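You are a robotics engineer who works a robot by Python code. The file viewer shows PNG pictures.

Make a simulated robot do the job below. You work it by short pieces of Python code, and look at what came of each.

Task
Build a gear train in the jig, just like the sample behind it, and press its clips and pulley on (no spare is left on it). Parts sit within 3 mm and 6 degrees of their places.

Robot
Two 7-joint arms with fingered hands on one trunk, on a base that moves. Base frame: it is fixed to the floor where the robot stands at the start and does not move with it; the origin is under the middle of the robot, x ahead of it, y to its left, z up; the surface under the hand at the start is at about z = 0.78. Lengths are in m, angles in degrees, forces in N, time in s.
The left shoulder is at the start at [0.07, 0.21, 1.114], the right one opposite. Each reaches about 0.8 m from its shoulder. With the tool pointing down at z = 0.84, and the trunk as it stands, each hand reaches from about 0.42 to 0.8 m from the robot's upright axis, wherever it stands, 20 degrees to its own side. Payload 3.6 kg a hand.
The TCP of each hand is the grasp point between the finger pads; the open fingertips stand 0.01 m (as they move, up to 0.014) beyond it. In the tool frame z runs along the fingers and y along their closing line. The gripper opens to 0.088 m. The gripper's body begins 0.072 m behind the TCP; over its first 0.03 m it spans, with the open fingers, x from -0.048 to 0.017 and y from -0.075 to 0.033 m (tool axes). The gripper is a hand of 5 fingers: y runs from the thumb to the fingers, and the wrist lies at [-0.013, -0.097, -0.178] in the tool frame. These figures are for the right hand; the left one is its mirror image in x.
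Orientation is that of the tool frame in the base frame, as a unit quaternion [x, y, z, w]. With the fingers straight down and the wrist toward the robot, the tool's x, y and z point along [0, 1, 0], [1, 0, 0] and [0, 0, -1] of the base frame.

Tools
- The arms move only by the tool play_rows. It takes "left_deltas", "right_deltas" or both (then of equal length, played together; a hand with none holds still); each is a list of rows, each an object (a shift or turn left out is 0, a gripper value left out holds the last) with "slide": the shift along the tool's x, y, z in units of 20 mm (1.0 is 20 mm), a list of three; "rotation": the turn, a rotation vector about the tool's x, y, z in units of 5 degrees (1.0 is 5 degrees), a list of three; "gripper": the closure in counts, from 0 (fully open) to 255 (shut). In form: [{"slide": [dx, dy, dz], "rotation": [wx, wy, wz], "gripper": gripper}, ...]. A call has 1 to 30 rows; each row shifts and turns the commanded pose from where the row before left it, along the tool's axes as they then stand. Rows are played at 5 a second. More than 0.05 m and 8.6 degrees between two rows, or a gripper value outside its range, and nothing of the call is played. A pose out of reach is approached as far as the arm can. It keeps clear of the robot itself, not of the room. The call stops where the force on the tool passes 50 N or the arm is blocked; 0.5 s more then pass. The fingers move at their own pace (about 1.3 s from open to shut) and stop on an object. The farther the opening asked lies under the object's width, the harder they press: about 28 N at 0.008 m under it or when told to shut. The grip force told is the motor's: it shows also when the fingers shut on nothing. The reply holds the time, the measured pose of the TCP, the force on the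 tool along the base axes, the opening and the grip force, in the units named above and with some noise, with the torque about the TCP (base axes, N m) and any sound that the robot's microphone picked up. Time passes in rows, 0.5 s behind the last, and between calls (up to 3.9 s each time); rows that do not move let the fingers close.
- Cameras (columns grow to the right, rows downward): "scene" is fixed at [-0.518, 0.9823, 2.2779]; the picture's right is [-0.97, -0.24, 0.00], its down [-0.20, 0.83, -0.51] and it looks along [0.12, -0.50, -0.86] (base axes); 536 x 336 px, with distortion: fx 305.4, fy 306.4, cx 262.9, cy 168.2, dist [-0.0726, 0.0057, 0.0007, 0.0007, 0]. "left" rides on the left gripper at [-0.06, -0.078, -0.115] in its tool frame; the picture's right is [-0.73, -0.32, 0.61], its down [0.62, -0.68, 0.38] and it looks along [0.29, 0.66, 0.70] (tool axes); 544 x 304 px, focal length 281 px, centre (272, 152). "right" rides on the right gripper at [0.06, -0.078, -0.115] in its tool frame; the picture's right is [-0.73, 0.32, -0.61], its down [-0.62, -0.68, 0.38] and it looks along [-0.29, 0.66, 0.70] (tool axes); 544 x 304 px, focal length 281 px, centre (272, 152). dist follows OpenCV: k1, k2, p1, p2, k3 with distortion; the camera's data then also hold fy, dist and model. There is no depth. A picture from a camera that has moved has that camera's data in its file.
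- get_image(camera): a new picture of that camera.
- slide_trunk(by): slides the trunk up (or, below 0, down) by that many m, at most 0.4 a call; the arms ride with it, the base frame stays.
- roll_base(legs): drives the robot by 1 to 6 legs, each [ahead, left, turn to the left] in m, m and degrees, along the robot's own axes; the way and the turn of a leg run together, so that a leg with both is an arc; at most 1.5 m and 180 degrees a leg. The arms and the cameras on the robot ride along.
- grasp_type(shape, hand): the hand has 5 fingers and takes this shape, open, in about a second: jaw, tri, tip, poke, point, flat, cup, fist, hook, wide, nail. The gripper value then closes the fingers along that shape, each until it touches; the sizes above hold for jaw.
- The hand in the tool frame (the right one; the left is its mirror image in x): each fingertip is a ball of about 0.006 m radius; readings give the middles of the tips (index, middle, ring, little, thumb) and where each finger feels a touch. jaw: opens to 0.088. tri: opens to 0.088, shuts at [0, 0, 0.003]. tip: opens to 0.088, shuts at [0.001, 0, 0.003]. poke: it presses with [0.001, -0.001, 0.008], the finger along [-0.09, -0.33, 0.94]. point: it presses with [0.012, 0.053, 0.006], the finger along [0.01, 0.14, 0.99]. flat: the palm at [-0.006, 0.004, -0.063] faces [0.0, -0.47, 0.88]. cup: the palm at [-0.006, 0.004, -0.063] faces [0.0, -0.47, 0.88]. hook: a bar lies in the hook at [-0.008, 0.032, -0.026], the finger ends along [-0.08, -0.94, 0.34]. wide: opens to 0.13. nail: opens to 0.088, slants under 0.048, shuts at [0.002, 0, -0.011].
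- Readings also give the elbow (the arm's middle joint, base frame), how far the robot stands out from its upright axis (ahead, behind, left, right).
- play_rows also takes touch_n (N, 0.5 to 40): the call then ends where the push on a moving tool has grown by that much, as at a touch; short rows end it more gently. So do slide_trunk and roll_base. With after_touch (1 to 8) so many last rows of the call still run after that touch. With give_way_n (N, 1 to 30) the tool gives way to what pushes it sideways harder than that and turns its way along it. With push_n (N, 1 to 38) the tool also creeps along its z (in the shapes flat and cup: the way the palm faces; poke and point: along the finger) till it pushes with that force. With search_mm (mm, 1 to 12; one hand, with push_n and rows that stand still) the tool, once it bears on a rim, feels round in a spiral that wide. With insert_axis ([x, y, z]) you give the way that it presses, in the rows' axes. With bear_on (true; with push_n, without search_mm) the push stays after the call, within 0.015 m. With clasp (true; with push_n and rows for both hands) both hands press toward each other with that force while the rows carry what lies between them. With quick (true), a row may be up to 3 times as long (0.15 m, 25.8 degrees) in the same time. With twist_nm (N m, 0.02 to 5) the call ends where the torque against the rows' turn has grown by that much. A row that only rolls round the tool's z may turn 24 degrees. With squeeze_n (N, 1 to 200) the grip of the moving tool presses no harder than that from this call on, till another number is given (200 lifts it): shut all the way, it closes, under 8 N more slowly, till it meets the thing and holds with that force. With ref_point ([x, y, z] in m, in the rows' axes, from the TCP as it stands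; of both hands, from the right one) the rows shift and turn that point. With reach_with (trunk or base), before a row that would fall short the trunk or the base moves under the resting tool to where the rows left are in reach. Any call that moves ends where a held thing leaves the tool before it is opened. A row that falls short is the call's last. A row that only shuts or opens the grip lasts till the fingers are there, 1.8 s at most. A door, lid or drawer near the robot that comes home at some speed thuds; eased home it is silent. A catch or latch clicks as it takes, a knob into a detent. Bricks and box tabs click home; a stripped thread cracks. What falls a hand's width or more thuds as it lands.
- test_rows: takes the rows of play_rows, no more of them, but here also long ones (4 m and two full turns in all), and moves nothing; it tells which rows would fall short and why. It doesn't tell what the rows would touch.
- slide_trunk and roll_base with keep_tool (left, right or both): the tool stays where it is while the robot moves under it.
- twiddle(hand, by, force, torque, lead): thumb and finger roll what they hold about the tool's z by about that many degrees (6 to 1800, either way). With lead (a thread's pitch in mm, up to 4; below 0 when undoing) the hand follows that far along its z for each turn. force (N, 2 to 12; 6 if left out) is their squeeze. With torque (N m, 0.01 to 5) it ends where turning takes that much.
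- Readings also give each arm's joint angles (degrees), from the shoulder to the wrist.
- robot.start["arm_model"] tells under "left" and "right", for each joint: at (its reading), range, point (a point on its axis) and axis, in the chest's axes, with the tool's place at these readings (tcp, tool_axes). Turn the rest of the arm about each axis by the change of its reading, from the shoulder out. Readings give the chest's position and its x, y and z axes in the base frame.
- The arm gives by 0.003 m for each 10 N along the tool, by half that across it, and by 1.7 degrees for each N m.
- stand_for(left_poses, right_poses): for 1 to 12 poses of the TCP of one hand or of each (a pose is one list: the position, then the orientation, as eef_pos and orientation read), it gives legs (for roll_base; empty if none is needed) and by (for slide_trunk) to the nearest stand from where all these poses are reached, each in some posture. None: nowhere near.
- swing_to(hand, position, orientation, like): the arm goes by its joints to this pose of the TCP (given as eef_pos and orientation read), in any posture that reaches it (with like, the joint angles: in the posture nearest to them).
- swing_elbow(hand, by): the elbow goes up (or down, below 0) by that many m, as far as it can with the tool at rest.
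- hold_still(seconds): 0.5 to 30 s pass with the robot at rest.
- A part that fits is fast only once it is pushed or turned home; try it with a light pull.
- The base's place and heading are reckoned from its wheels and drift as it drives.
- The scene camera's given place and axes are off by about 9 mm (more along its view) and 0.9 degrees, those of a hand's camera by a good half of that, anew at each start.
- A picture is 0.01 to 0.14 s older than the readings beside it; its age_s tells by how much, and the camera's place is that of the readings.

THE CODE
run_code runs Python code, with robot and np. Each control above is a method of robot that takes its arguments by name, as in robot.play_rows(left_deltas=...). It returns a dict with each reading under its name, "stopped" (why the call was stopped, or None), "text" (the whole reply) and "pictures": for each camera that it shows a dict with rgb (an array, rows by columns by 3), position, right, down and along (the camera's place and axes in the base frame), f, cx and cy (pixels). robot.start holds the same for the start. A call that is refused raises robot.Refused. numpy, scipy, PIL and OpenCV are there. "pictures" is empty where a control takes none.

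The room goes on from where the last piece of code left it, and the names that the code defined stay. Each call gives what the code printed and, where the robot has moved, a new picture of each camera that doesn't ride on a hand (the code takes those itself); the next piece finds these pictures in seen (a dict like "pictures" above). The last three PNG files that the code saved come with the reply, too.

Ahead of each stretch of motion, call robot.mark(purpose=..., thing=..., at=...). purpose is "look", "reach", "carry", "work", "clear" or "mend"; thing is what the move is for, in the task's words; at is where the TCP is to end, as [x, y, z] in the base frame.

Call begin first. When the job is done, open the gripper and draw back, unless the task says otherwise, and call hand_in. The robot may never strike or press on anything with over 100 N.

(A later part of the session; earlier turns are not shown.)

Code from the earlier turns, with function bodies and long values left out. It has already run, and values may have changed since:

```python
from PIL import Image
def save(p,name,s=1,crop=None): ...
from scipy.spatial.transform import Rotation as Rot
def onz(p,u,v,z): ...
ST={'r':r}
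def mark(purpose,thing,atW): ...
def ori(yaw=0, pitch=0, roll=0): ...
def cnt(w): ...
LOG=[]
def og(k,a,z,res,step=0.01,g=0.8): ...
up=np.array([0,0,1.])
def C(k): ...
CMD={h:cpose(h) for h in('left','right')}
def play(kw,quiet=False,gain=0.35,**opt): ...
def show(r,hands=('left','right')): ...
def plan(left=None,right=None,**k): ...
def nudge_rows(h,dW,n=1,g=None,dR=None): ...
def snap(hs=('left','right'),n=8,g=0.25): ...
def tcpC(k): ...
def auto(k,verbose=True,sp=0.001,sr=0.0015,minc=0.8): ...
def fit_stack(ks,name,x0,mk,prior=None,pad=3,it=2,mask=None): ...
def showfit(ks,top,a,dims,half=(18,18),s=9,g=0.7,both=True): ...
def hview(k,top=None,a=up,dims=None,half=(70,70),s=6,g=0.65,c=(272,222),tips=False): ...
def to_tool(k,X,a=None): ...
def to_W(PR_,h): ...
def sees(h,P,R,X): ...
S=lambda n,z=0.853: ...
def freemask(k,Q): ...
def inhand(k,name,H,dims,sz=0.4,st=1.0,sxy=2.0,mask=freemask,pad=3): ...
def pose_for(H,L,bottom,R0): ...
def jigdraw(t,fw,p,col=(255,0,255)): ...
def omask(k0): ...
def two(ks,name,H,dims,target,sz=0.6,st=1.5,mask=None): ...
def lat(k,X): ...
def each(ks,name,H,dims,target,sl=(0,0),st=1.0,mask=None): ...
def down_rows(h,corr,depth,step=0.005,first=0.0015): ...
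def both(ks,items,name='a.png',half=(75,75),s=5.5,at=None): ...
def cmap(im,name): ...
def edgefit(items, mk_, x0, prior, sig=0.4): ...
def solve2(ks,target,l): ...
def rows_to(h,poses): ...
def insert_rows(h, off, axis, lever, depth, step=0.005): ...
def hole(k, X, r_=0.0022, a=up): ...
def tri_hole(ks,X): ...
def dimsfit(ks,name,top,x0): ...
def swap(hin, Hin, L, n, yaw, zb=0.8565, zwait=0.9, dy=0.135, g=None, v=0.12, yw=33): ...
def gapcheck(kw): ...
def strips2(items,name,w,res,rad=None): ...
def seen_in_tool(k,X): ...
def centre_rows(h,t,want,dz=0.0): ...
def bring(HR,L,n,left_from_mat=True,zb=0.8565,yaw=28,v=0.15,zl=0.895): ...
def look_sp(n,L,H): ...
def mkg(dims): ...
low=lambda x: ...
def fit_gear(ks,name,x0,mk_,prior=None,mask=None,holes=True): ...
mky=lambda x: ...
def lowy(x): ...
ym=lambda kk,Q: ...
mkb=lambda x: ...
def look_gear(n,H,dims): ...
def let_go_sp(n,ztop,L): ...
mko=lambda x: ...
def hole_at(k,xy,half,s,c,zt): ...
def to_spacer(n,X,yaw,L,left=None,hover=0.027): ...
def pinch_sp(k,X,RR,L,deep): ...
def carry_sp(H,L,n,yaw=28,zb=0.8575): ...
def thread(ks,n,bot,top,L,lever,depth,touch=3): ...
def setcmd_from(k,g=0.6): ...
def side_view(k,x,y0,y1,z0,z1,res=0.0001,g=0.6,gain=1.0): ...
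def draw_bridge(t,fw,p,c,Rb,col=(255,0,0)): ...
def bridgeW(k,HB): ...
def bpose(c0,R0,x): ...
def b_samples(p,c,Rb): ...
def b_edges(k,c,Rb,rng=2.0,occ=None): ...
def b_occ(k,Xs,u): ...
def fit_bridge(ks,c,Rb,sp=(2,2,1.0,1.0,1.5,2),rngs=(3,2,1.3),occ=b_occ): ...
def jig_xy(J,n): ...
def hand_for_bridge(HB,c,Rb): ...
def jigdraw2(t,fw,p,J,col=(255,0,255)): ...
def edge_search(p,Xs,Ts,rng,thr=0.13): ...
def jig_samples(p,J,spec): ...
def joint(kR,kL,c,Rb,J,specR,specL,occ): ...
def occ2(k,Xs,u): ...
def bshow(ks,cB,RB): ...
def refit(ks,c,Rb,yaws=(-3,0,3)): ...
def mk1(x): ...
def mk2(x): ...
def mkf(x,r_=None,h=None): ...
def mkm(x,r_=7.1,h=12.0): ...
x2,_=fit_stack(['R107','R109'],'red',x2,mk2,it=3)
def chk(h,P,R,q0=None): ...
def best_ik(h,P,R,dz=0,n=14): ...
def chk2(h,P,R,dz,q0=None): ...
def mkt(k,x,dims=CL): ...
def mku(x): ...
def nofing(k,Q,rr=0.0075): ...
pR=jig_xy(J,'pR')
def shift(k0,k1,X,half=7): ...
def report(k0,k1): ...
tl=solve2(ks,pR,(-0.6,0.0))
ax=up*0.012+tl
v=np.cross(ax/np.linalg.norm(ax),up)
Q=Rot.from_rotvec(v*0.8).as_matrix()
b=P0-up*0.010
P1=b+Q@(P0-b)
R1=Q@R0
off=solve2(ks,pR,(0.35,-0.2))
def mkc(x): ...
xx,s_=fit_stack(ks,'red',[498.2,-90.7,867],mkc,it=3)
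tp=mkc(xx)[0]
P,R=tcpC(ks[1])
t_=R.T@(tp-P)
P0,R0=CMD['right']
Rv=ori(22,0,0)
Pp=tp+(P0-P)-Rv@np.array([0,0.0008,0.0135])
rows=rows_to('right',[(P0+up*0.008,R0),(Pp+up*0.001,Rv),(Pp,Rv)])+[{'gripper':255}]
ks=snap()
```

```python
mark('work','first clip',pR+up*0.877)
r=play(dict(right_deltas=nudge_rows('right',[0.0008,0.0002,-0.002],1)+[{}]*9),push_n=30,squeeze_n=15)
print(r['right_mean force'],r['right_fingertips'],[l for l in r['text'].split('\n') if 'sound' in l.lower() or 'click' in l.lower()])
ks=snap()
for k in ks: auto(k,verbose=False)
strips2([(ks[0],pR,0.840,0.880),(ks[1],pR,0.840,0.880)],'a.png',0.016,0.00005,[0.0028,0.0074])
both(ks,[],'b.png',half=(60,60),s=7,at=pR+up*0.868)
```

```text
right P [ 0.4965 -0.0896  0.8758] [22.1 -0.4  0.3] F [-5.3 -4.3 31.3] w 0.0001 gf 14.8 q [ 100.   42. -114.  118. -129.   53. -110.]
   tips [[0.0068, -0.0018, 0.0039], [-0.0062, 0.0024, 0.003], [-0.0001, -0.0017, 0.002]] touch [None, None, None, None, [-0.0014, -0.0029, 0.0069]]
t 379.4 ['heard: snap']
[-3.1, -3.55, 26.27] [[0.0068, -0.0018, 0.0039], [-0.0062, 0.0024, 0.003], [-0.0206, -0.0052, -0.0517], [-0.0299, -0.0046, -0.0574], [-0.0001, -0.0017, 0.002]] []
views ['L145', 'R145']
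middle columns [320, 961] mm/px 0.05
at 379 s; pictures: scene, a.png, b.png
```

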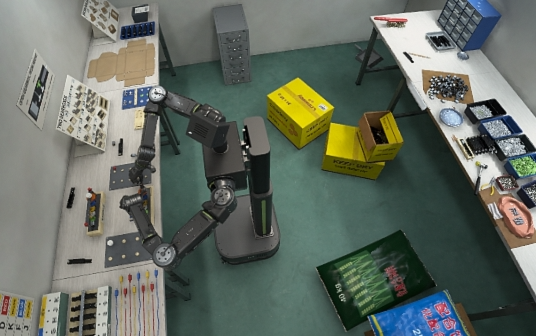

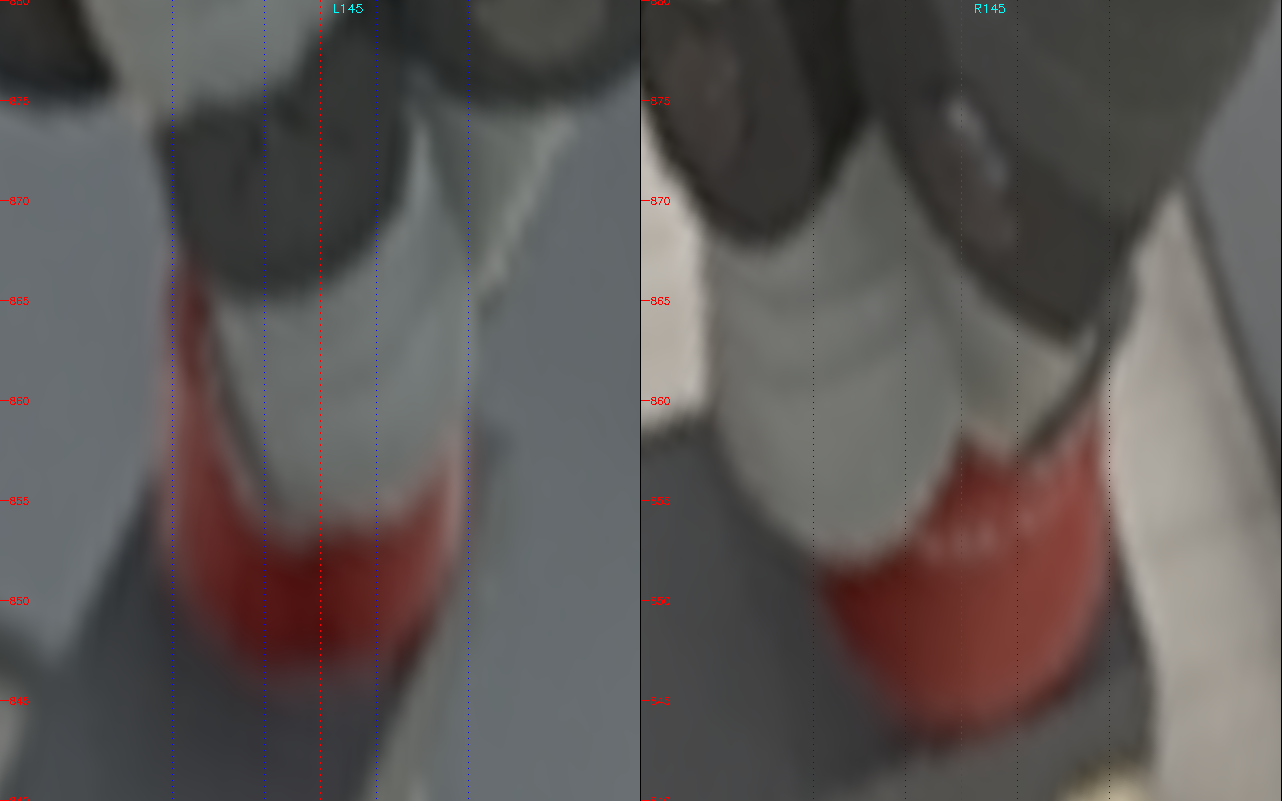

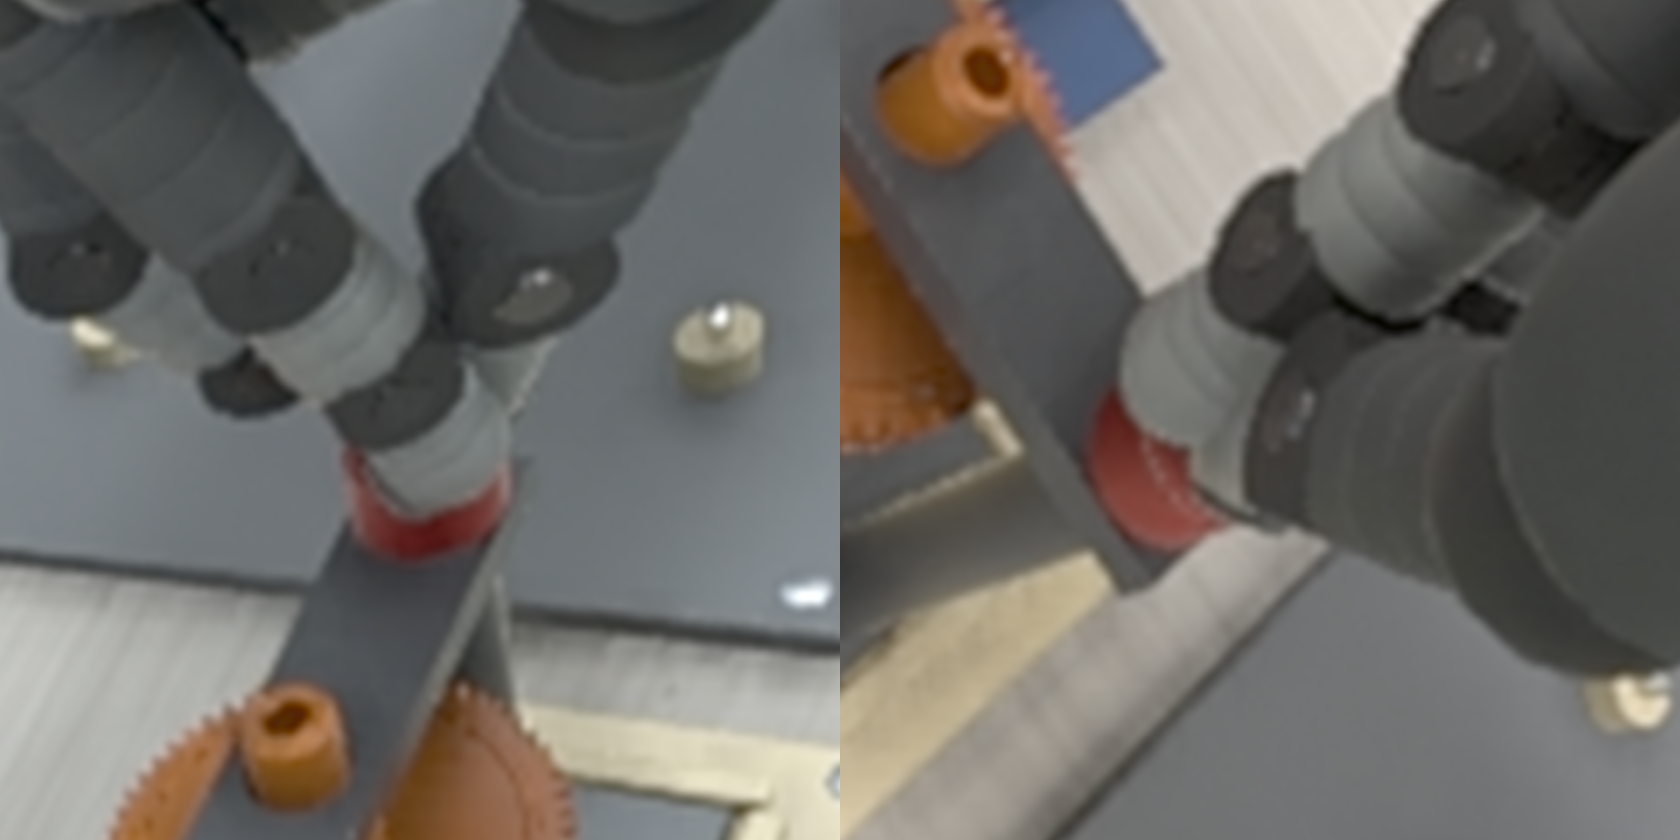

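```python
mark('work','first clip',pR+up*0.881)
r=play(dict(right_deltas=nudge_rows('right',[0,0,0.022],4)+[{'gripper':cnt(0.022)}]),gain=1.0)
ks=snap()
for k in ks: auto(k,verbose=False)
xx,s_=fit_stack(ks,'red',[498.2,-90.7,867],mkc,it=3,mask=lambda k,Q:nofing(k,Q) if k[0]=='R' else np.ones(len(Q),bool));print(xx)
report('L143',ks[0])
strips2([(ks[0],pR,0.840,0.880),(ks[1],pR,0.840,0.880)],'a.png',0.016,0.00005,[0.0028,0.0074])
both(ks,[],'b.png',half=(60,60),s=7,at=pR+up*0.868)
```

```text
right rest-cmd mm [  0.1  -1.9 -12.2]
right P [ 0.4967 -0.0915  0.8858] [22.1 -0.4  0. ] F [-0.2 -0.9  0. ] w 0.0236 gf 0.0 q [ 101.   43. -114.  119. -127.   54. -111.]
t 381.5 []
views ['L146', 'R146']
[497.224  -90.8075 866.6945]
clip up -0.04 mm (side 0.25 px, c 0.65) | hub up -1.09 mm (side 1.04 px, c 0.90) | shaft4 up -1.83 mm (side 0.93 px, c 0.91) | jig up -0.19 mm (side 0.01 px, c 0.98)
middle columns [320, 961] mm/px 0.05
at 382 s; pictures: scene, a.png, b.png
```

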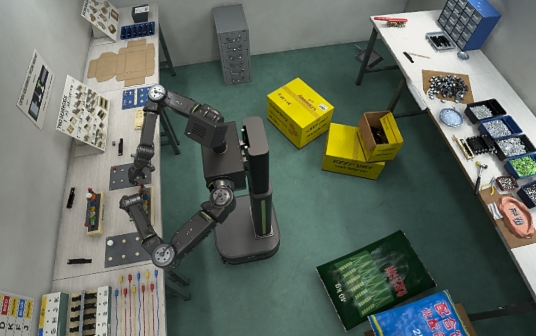

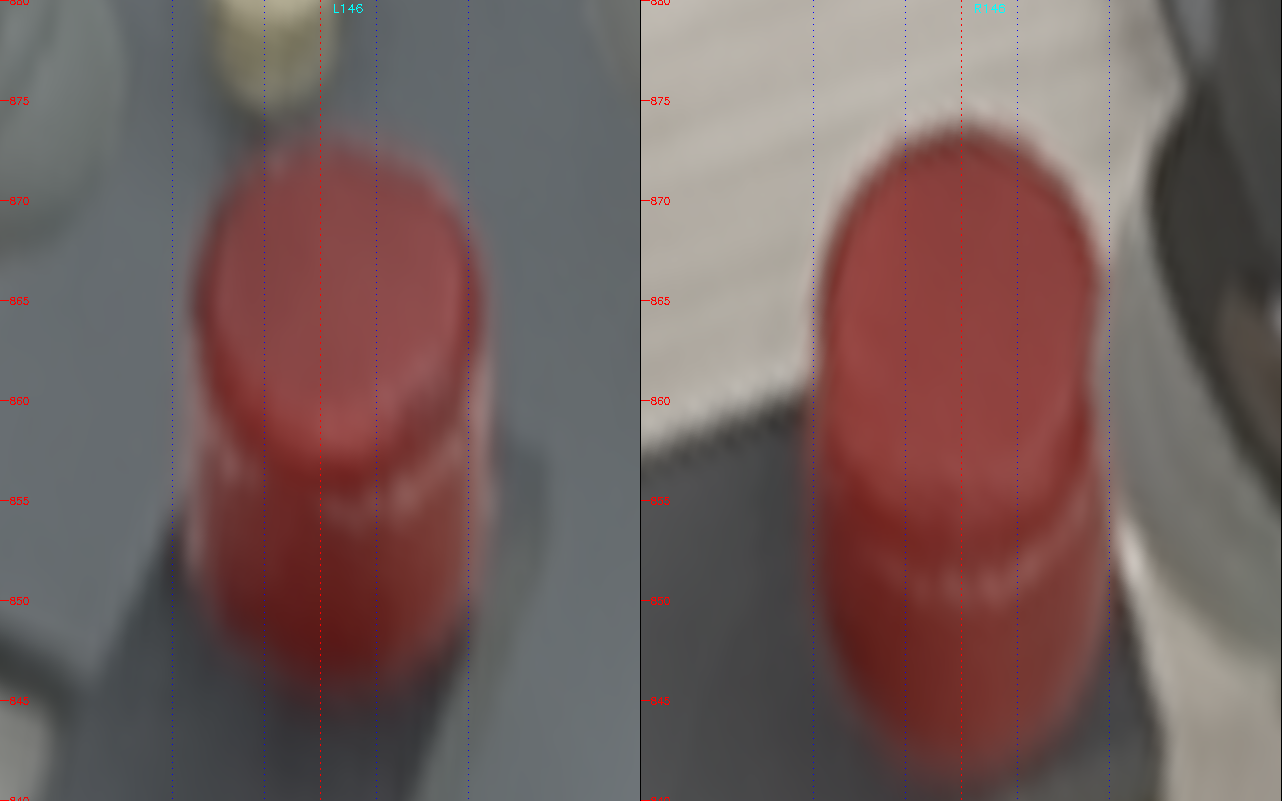

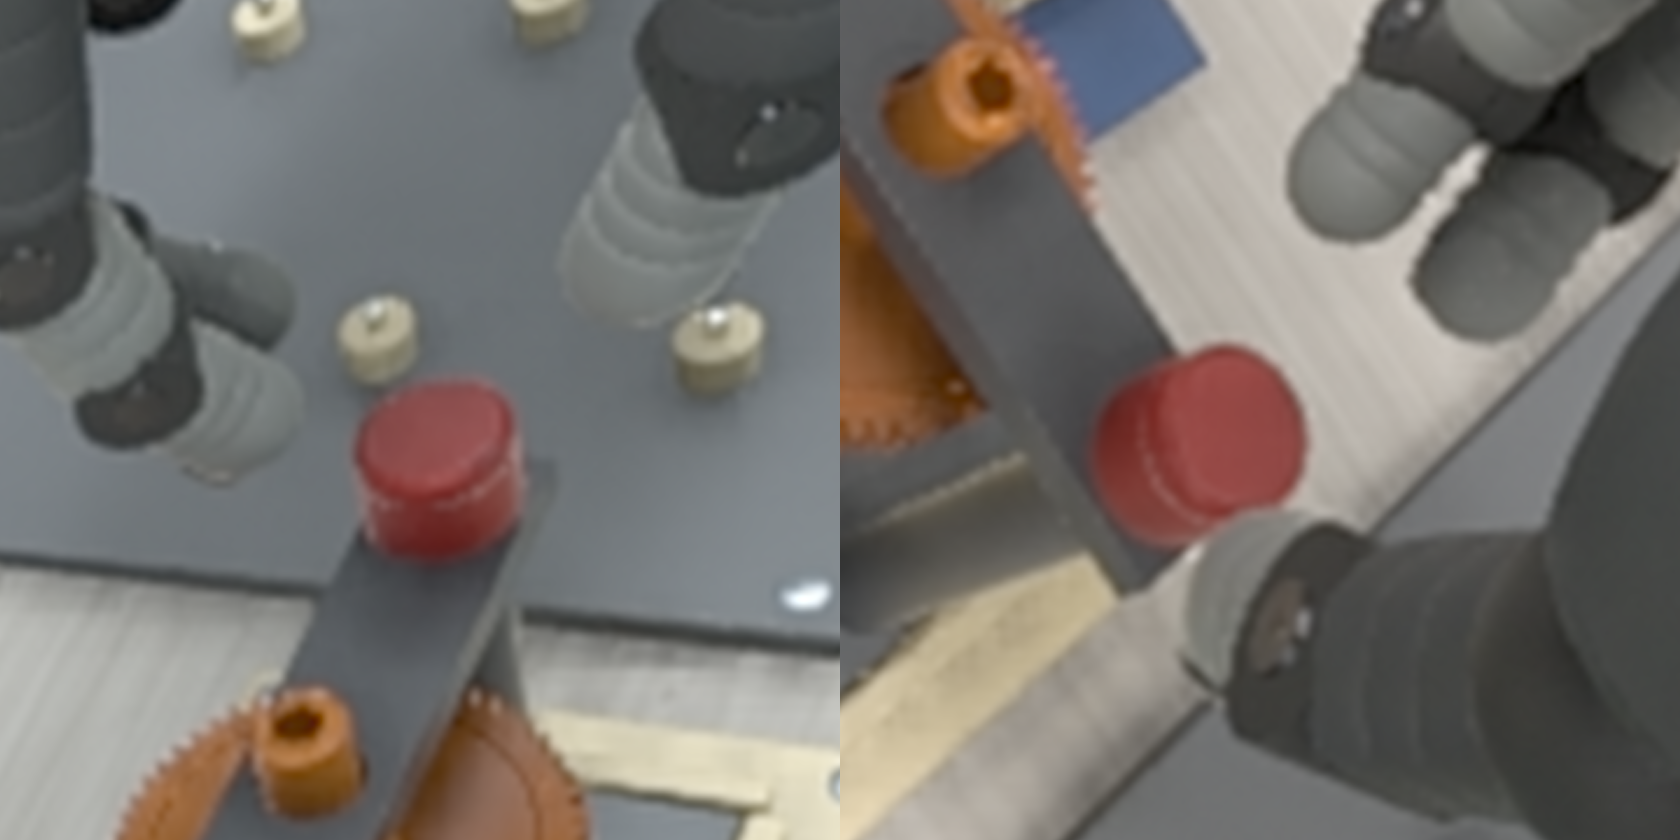

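```python
P0,R0=CMD['right'];Pg=np.array([0.4968,-0.0911,0.8657]);mark('work','first clip',Pg)
play(dict(right_deltas=rows_to('right',[(Pg+up*0.011,R0),(Pg+up*0.004,R0),(Pg,R0)])+[{'gripper':255}]),squeeze_n=5)
k0=snap();auto(k0[0],verbose=False)
r=play(dict(right_deltas=nudge_rows('right',[0,0,0.003],3)+[{},{},{}]));print(r['right_mean force'])
ks=snap()
for k in ks: auto(k,verbose=False)
report(k0[0],ks[0])
strips2([(k0[0],pR,0.840,0.880),(ks[0],pR,0.840,0.880)],'a.png',0.016,0.00005,[0.0028,0.0074])
both([k0[0],ks[0]],[],'b.png',half=(75,75),s=5.5,at=pR+up*0.85)
```

```text
right rest-cmd mm [ 2.1  2.4 -0. ]
right P [ 0.4989 -0.0887  0.8657] [22.1 -0.4  0.1] F [-0.7  0.1  0.5] w 0.0089 gf 3.3 q [  98.   42. -114.  118. -131.   53. -109.]
   tips [[0.0081, 0.0081, 0.0042], [-0.0081, 0.0085, 0.0027], [-0.0003, -0.0129, 0.0018]] touch [[0.004, 0.0052, 0.0045], [-0.0053, 0.0061, 0.0027], None, None, [-0.0015, -0.0085, 0.0015]]
t 384.0 []
views ['L147', 'R147']
   right rest-cmd mm [ 0.7 -0.4  0.1]
right P [ 0.4982 -0.0907  0.8688] [22.1 -0.4  0.1] F [ 0.1  0.5 -3. ] w 0.0074 gf 4.6 q [  98.   42. -114.  118. -130.   53. -109.]
   tips [[0.0078, 0.0078, 0.0028], [-0.0081, 0.0084, 0.0038], [0.0001, -0.012, 0.0016]] touch [[0.005, 0.0047, 0.0033], [-0.0054, 0.0058, 0.0034], None, None, [-0.0014, -0.0078, 0.0015]]
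t 385.6 []
[-0.38, 0.95, -2.25]
views ['L148', 'R148']
clip up 1.10 mm (side 1.95 px, c 0.89) | hub up 0.74 mm (side 0.05 px, c 0.93) | shaft4 up 0.56 mm (side 0.31 px, c 0.94) | jig up 0.22 mm (side 0.24 px, c 0.98)
middle columns [320, 961] mm/px 0.05
at 386 s; pictures: scene, a.png, b.png
```

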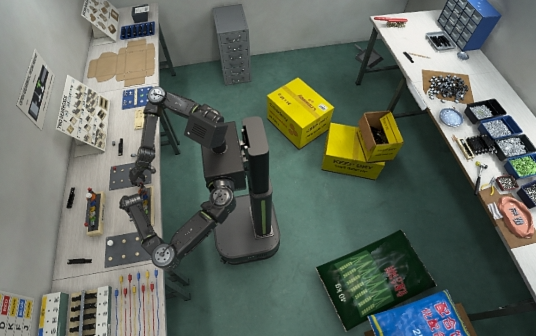

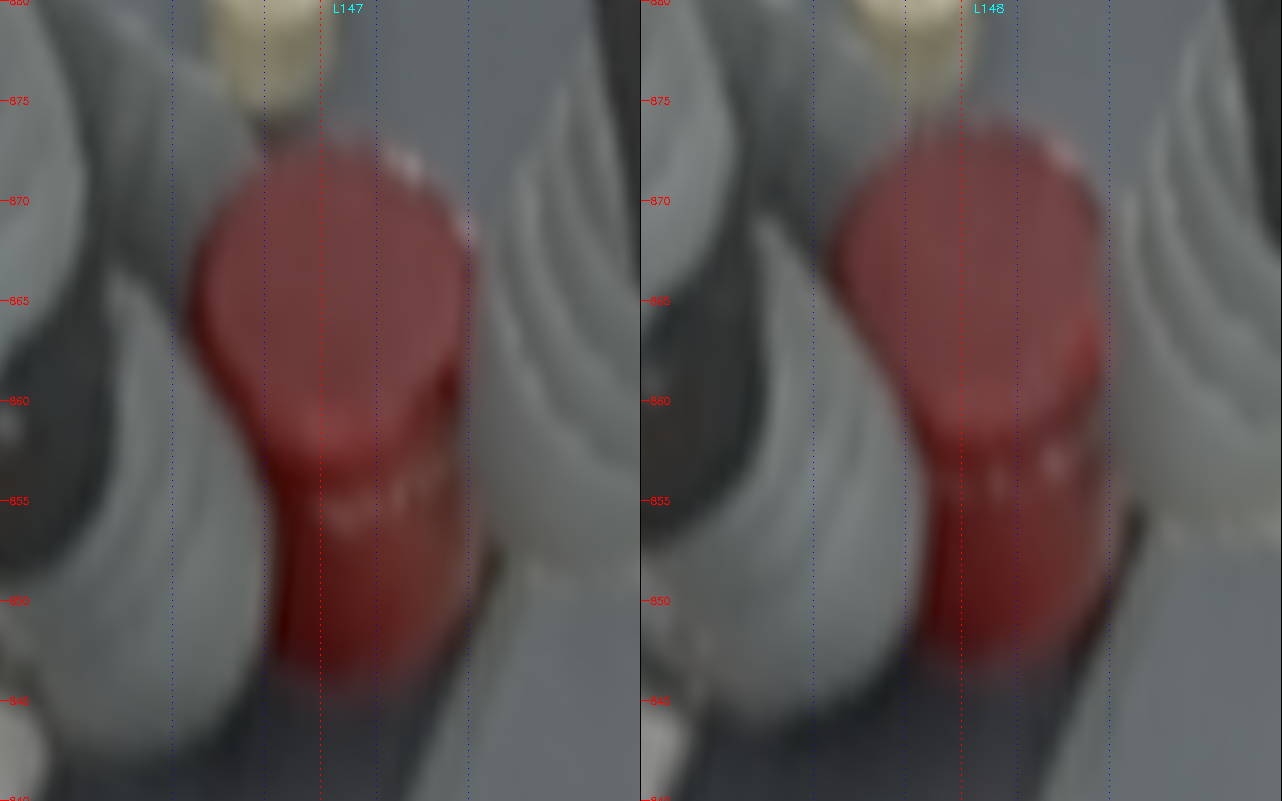

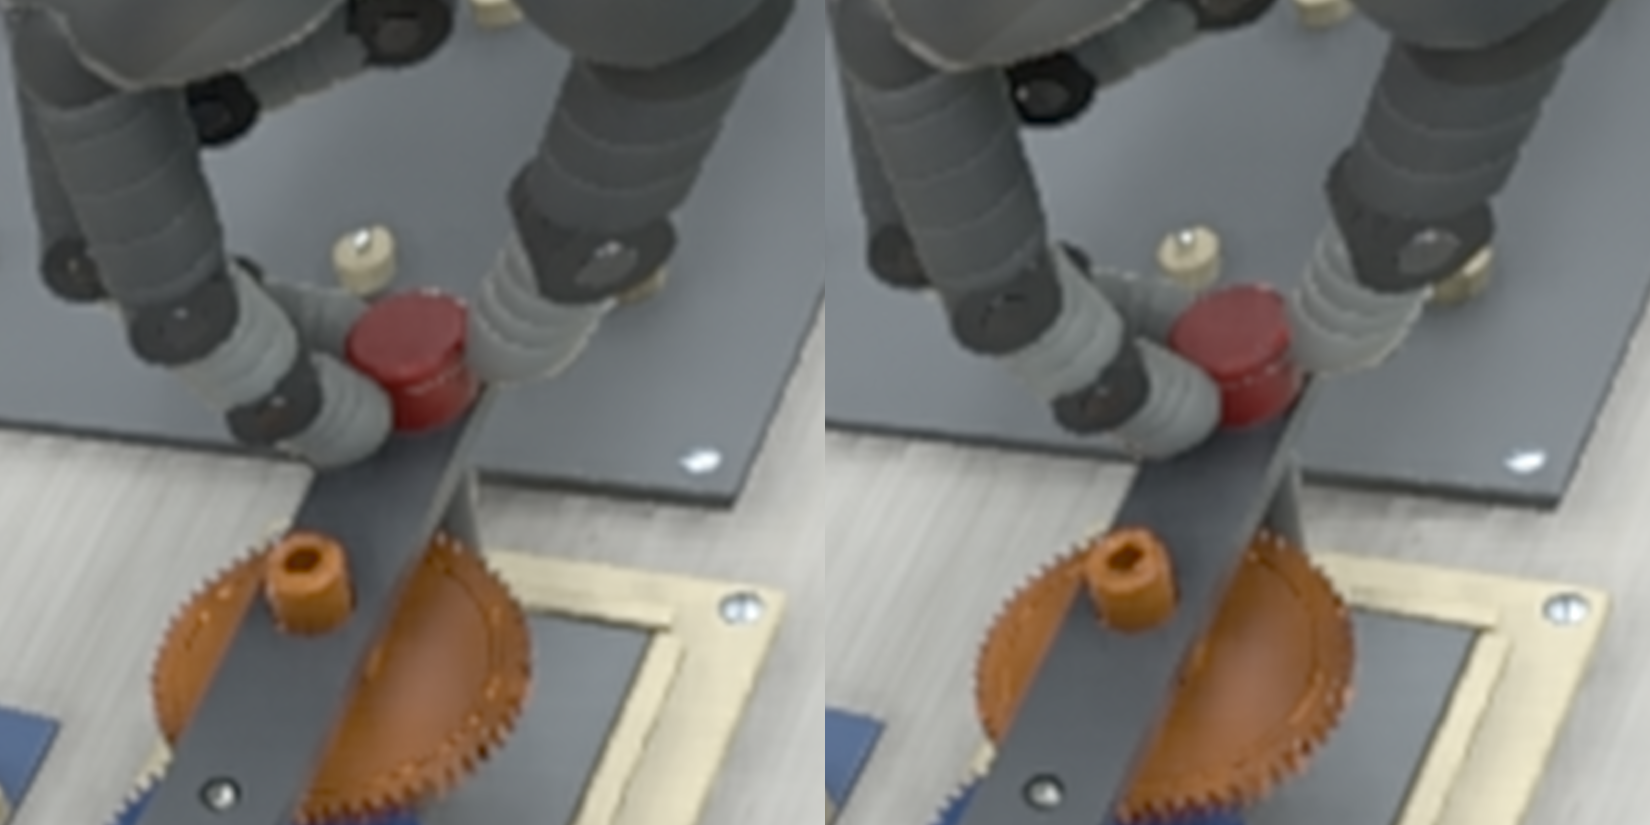

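```python
P0,R0=CMD['right'];mark('clear','first clip',P0+up*0.03)
play(dict(right_deltas=nudge_rows('right',[0,0,-0.0015],1,cnt(0.028))))
c2=np.array([0.678,-0.2635,0.7931]);PT=np.array([0.0006,0.0,0.003])
Rg=ori(1,0,18);Pg=c2+up*0.0005-Rg@PT;Ph=Pg-Rg[:,2]*0.04
P0,R0=CMD['right'];PL0,RL0=CMD['left'];mark('reach','second clip',Ph)
kw=plan(left=[(PL0+[0,0.1916,0],RL0)],right=[(P0+up*0.04,R0),(np.array([0.62,-0.22,0.89]),ori(6,0,12)),(Ph,Rg)],v=0.17,rad=0.025)
t=robot.test_rows(**kw)['text'];print(t[:300])
if t.startswith('every'):
    play(kw)
    r=robot.grasp_type(shape='tip',hand='right');ST['r']=r;LOG.append(r['text']);show(r,['right'])
    ks=snap()
    for k in ks: auto(k)
    setcmd_from(ks[1]);save(C(ks[1]),'a.png',2.5);save(C(ks[0]),'b.png',2.5)
```

```text
right rest-cmd mm [ 0.4  0.5 -0.6]
right P [ 0.4981 -0.0899  0.8666] [22.2 -0.5  0.1] F [ 0.8  0.1 -0.6] w 0.0277 gf 0.0 q [  98.   42. -114.  118. -130.   53. -109.]
t 387.6 []
every row is in reach
left fingertips at the last pose, as now bent (base frame): [[0.195, 0.707, 0.913], [0.197, 0.721, 0.912], [0.179, 0.744, 0.96], [0.18, 0.755, 0.963], [0.165, 0.719, 0.914]]
right fingertips at the last pose, as now bent (base frame): [[0.56, 0.327, 0.832], [0.567, 0.315, 0.827
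   left rest-cmd mm [-0.  -0.6  2.5]   right rest-cmd mm [ 0.6  0.2 -1.3]
left P [0.5131 0.2429 0.917 ] [-33.2  -8.   -0.2] F [ 1.2  0.4 -0.2] w 0.0175 gf 0.1 q [ 81.  69. -84. 108.  90. -51.   8.]
right P [ 0.6788 -0.2772  0.833 ] [ 0.8 18.2 -0.4] F [0.1 0.3 0. ] w 0.0277 gf 0.0 q [  83.   43. -103.   60.  -77.   33. -164.]
t 390.9 []
right P [ 0.6788 -0.277   0.833 ] [ 0.8 18.2 -0.4] F [-0.4  0.3 -0.2] w 0.0762 gf 0.1 q [  83.   43. -103.   60.  -77.   33. -164.]
t 391.8 []
views ['L149', 'R149']
L149 fix [ 0.1 -0.8  0.1 -0.4  0.3  0.5] {'jfl': (0.84, 0.1), 'jnl': (0.88, 0.1), 'mLnr': (0.96, 0.2), 'mLfr': (0.94, 0.2)}
R149 fix [-0.7 -0.7 -0.9 -0.5  0.4  0. ] {'mRfl': (0.94, 0.1)}
R149 marks-cmd [-0.7 -0.7 -1.2]
at 392 s; pictures: scene, a.png, b.png
```

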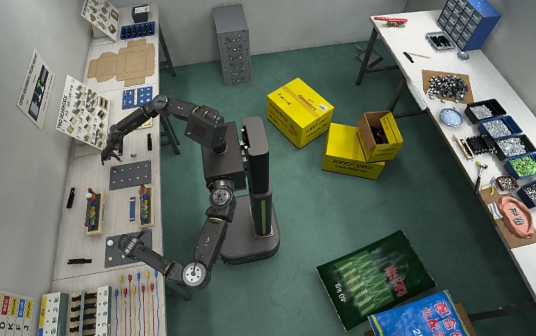

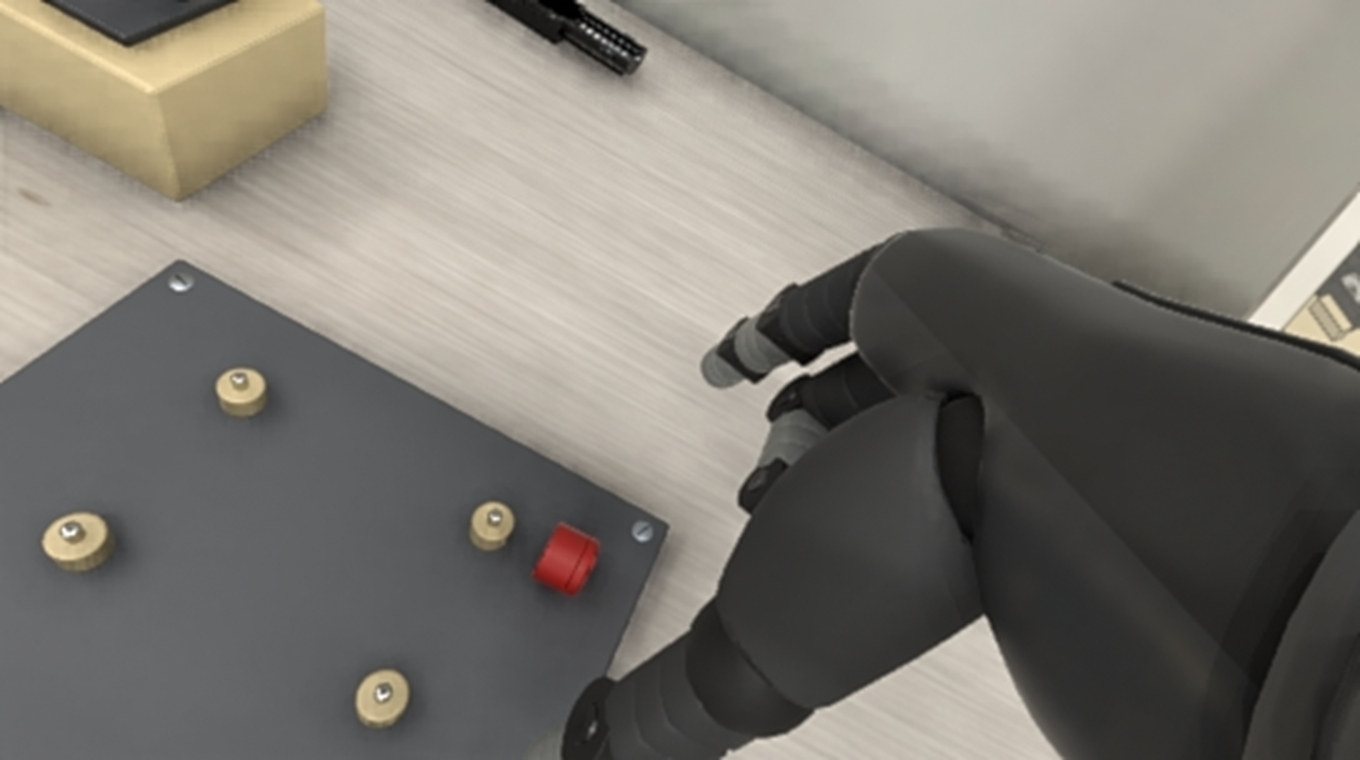

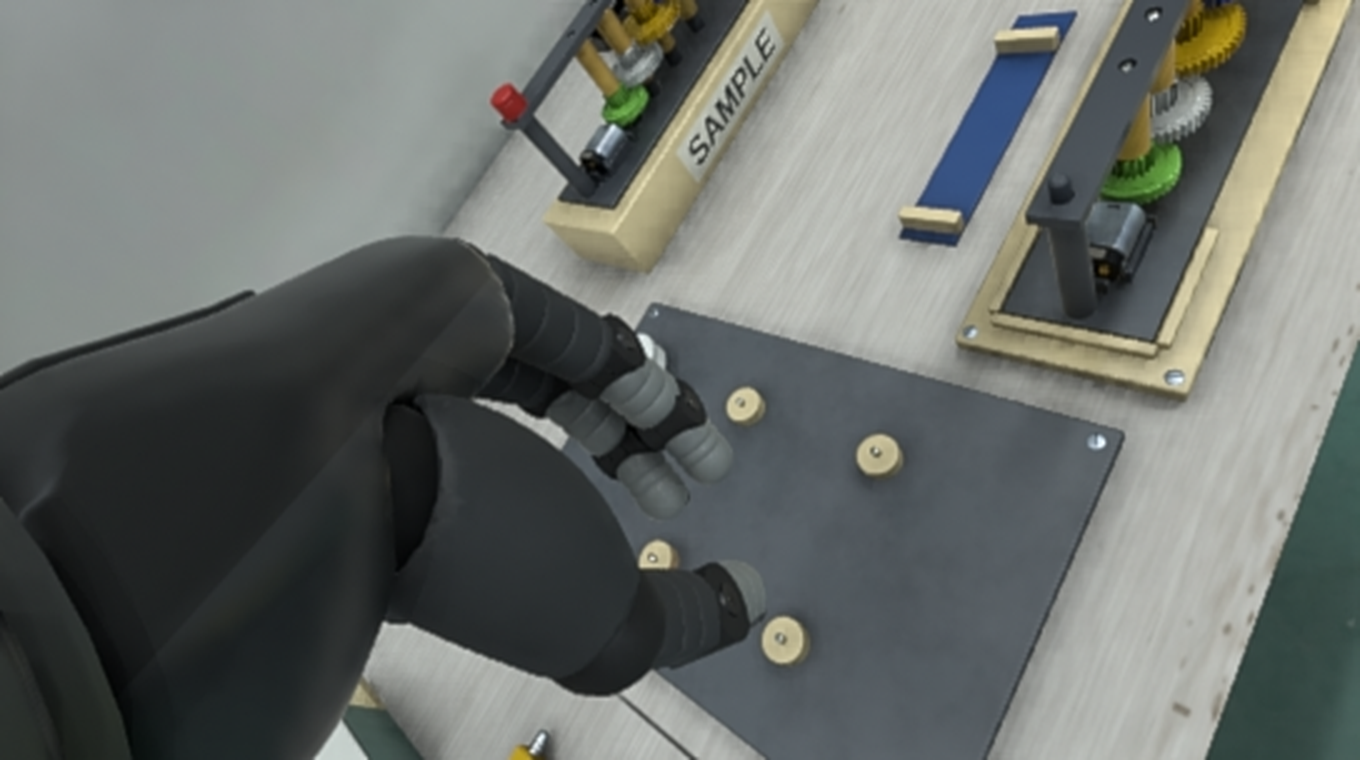

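```python
xa,_=fit_stack([ks[1]],'red',x2,mk2,prior=lambda x:(x[2:4]-[7.4,11.8])/0.1,it=3);print(xa)
xb,_=fit_stack([ks[1],'R109','R107'],'red',x2,mk2,it=3);print(xb)
a=showfit([ks[1]],*mk2(xa),half=(24,24),s=8)
b=og(ks[1],(0.60,0.76,-0.30,-0.10),0.7915,0.0002,0.02)
H_=max(a.shape[0],b.shape[0]);pad=lambda im:np.pad(im,((0,H_-im.shape[0]),(0,0),(0,0)))
Image.fromarray(np.hstack([pad(a),pad(b)])).save('a.png')
print(onz(C(ks[1]),178/2.5,198/2.5,0.78),onz(C(ks[1]),160/2.5,92/2.5,0.812))
```

```text
[ 677.1806 -264.0678    7.597    12.6391    2.4318]
[ 677.6612 -263.7776    7.4424   12.1086    3.1475]
[ 0.7262 -0.1111  0.78  ] [ 0.7317 -0.1073  0.812 ]
at 392 s; pictures: a.png
```

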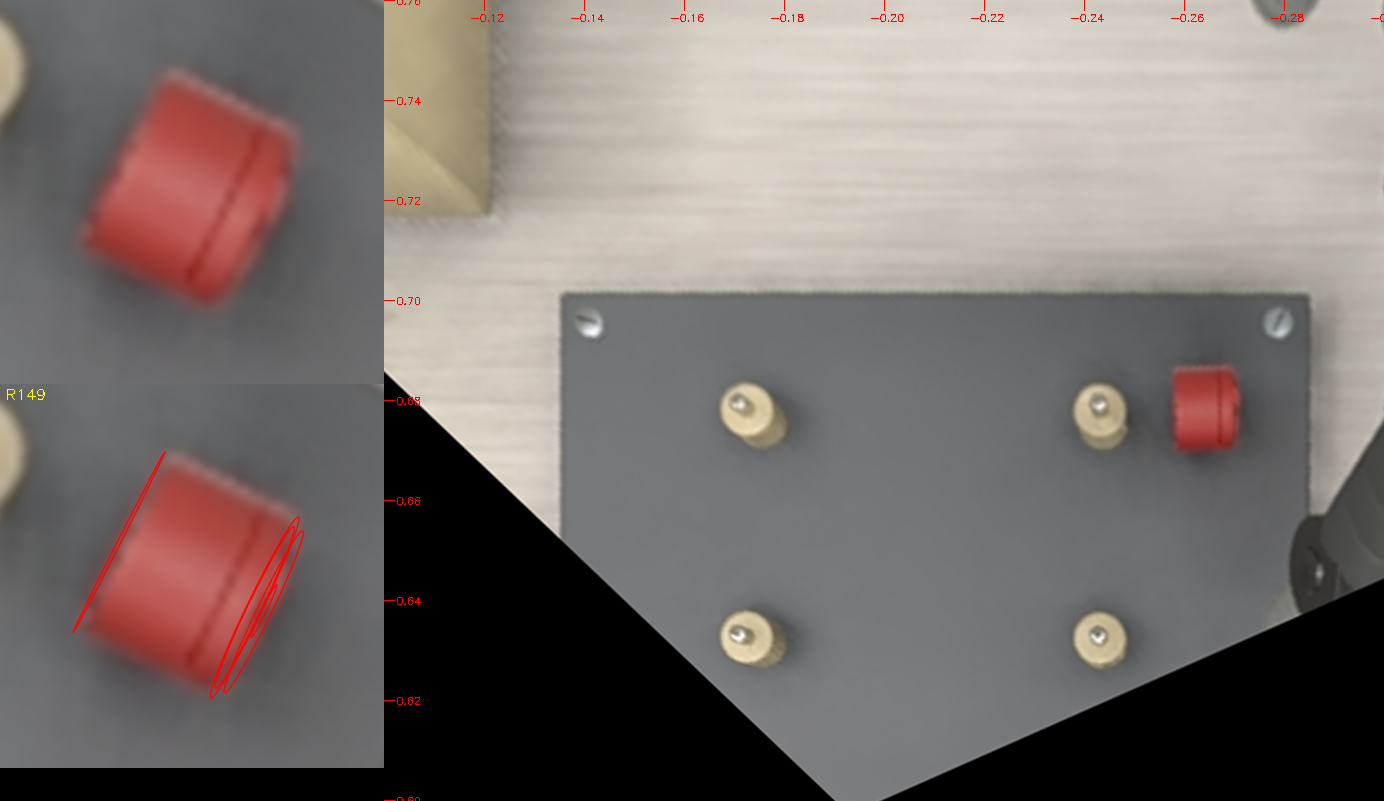

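```python
c2=np.array([0.6773,-0.2641,0.7931]);Rg=ori(1,0,18);Pg=c2+up*0.0006-Rg@PT;z=Rg[:,2]
mark('reach','second clip',Pg)
rows=rows_to('right',[(Pg-z*d,Rg) for d in(0.034,0.028,0.022,0.016,0.011,0.006,0.003,0.0)]);rows[0]['gripper']=cnt(0.027)
play(dict(right_deltas=rows),touch_n=2.5)
print(ST['r']['right_fingertips'])
ks=snap(('right',));auto(ks[0]);k=ks[0]
xa,_=fit_stack([k],'red',xa,mk2,prior=lambda x:(x[2:5]-[7.5,12.3,1.5])/[0.05,0.05,1],it=3,mask=nofing);print(xa)
tp,aa,dd=mk2(xa);P,R=tcpC(k);t_=R.T@(tp-aa*0.006-P);print('centre in tool',np.round(t_*1000,1))
Image.fromarray(np.hstack([hview(k),hview(k,tp,aa,dd,tips=True)])).save('a.png')
```

```text
right rest-cmd mm [ 0.3 -0.1  0.4]
right P [ 0.6776 -0.2657  0.7968] [ 0.9 18.1  0.1] F [ 0.2 -0.1  0.6] w 0.028 gf 0.0 q [  79.   41. -103.   58.  -78.   29. -164.]
   tips [[-0.0006, 0.019, 0.0027], [-0.0077, -0.0028, -0.0403], [0.0004, -0.0192, 0.0019]] touch [None, None, None, None, [-0.004, -0.0213, 0.0088]]
t 394.7 []
[[-0.0006, 0.019, 0.0027], [-0.0077, -0.0028, -0.0403], [-0.021, -0.0067, -0.046], [-0.0315, -0.0069, -0.0522], [0.0004, -0.0192, 0.0019]]
views ['R150']
R150 fix [-0.  -0.2 -0.2 -0.1  0.  -0. ] {'mRfl': (0.99, 0.0)}
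[ 677.4418 -263.4906    7.4521   12.061     1.6662]
centre in tool [1.3 0.  3.8]
at 395 s; pictures: scene, a.png
```

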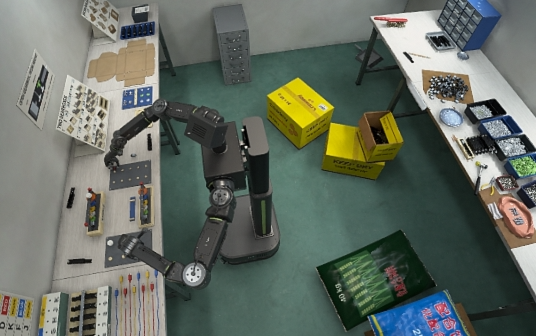

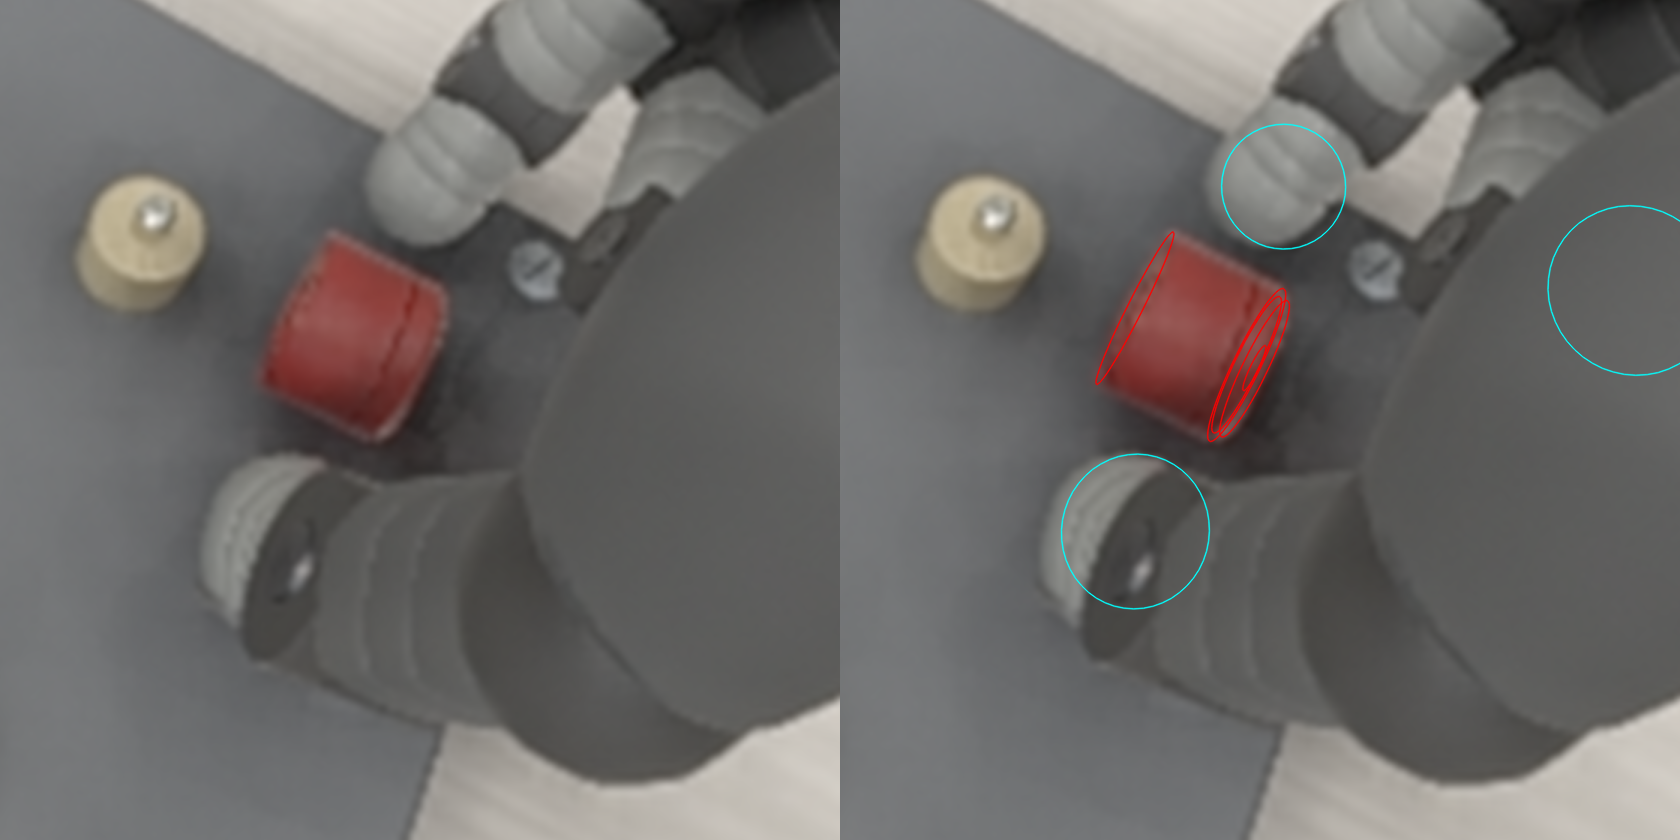

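```python
play(dict(right_deltas=[{'gripper':255}]),squeeze_n=5)
print(ST['r']['right_fingertips'])
P0,R0=CMD['right'];mark('carry','second clip',P0+up*0.012)
play(dict(right_deltas=rows_to('right',[(P0+up*0.004,R0),(P0+up*0.012,R0)])))
print(ST['r']['right_fingertips'])
ks=snap(('right',));auto(ks[0]);k=ks[0]
Pq,Rq=tcpC('R150');Hc=(Rq.T@(tp-Pq),Rq.T@aa);P,R=tcpC(k)
Image.fromarray(np.hstack([hview(k),hview(k,P+R@Hc[0],R@Hc[1],dd,tips=True)])).save('a.png')
```

```text
right rest-cmd mm [-0.   0.2  0.6]
right P [ 0.6774 -0.2655  0.7972] [ 0.9 18.1  0.1] F [-0.8 -0.2  1.6] w 0.0105 gf 4.9 q [  79.   41. -103.   58.  -78.   29. -163.]
   tips [[0.0003, 0.0103, 0.0031], [-0.007, -0.0029, -0.0411], [-0.0004, -0.0141, 0.0021]] touch [[0.0002, 0.0066, 0.0039], None, None, None, [-0.0009, -0.0113, 0.0046]]
t 396.0 []
[[0.0003, 0.0103, 0.0031], [-0.007, -0.0029, -0.0411], [-0.0209, -0.0058, -0.0472], [-0.0307, -0.0069, -0.0526], [-0.0004, -0.0141, 0.0021]]
   right rest-cmd mm [-0.7 -0.1 -1.2]
right P [ 0.6768 -0.2656  0.8076] [ 0.9 18.1 -0. ] F [ 0.3 -0.1 -0.3] w 0.009 gf 2.7 q [  81.   42. -103.   60.  -79.   30. -162.]
   tips [[0.0011, 0.0098, 0.0043], [-0.007, -0.0036, -0.0452], [0.0001, -0.0126, 0.002]] touch [[0.0003, 0.006, 0.0046], None, None, None, [0.001, -0.0077, 0.0018]]
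t 397.1 []
[[0.0011, 0.0098, 0.0043], [-0.007, -0.0036, -0.0452], [-0.0204, -0.0054, -0.0519], [-0.0311, -0.0065, -0.057], [0.0001, -0.0126, 0.002]]
views ['R151']
R151 fix [ 0.2 -0.6 -0.3 -0.3  0.  -0.2] {'mRfl': (0.99, 0.0)}
at 397 s; pictures: scene, a.png
```

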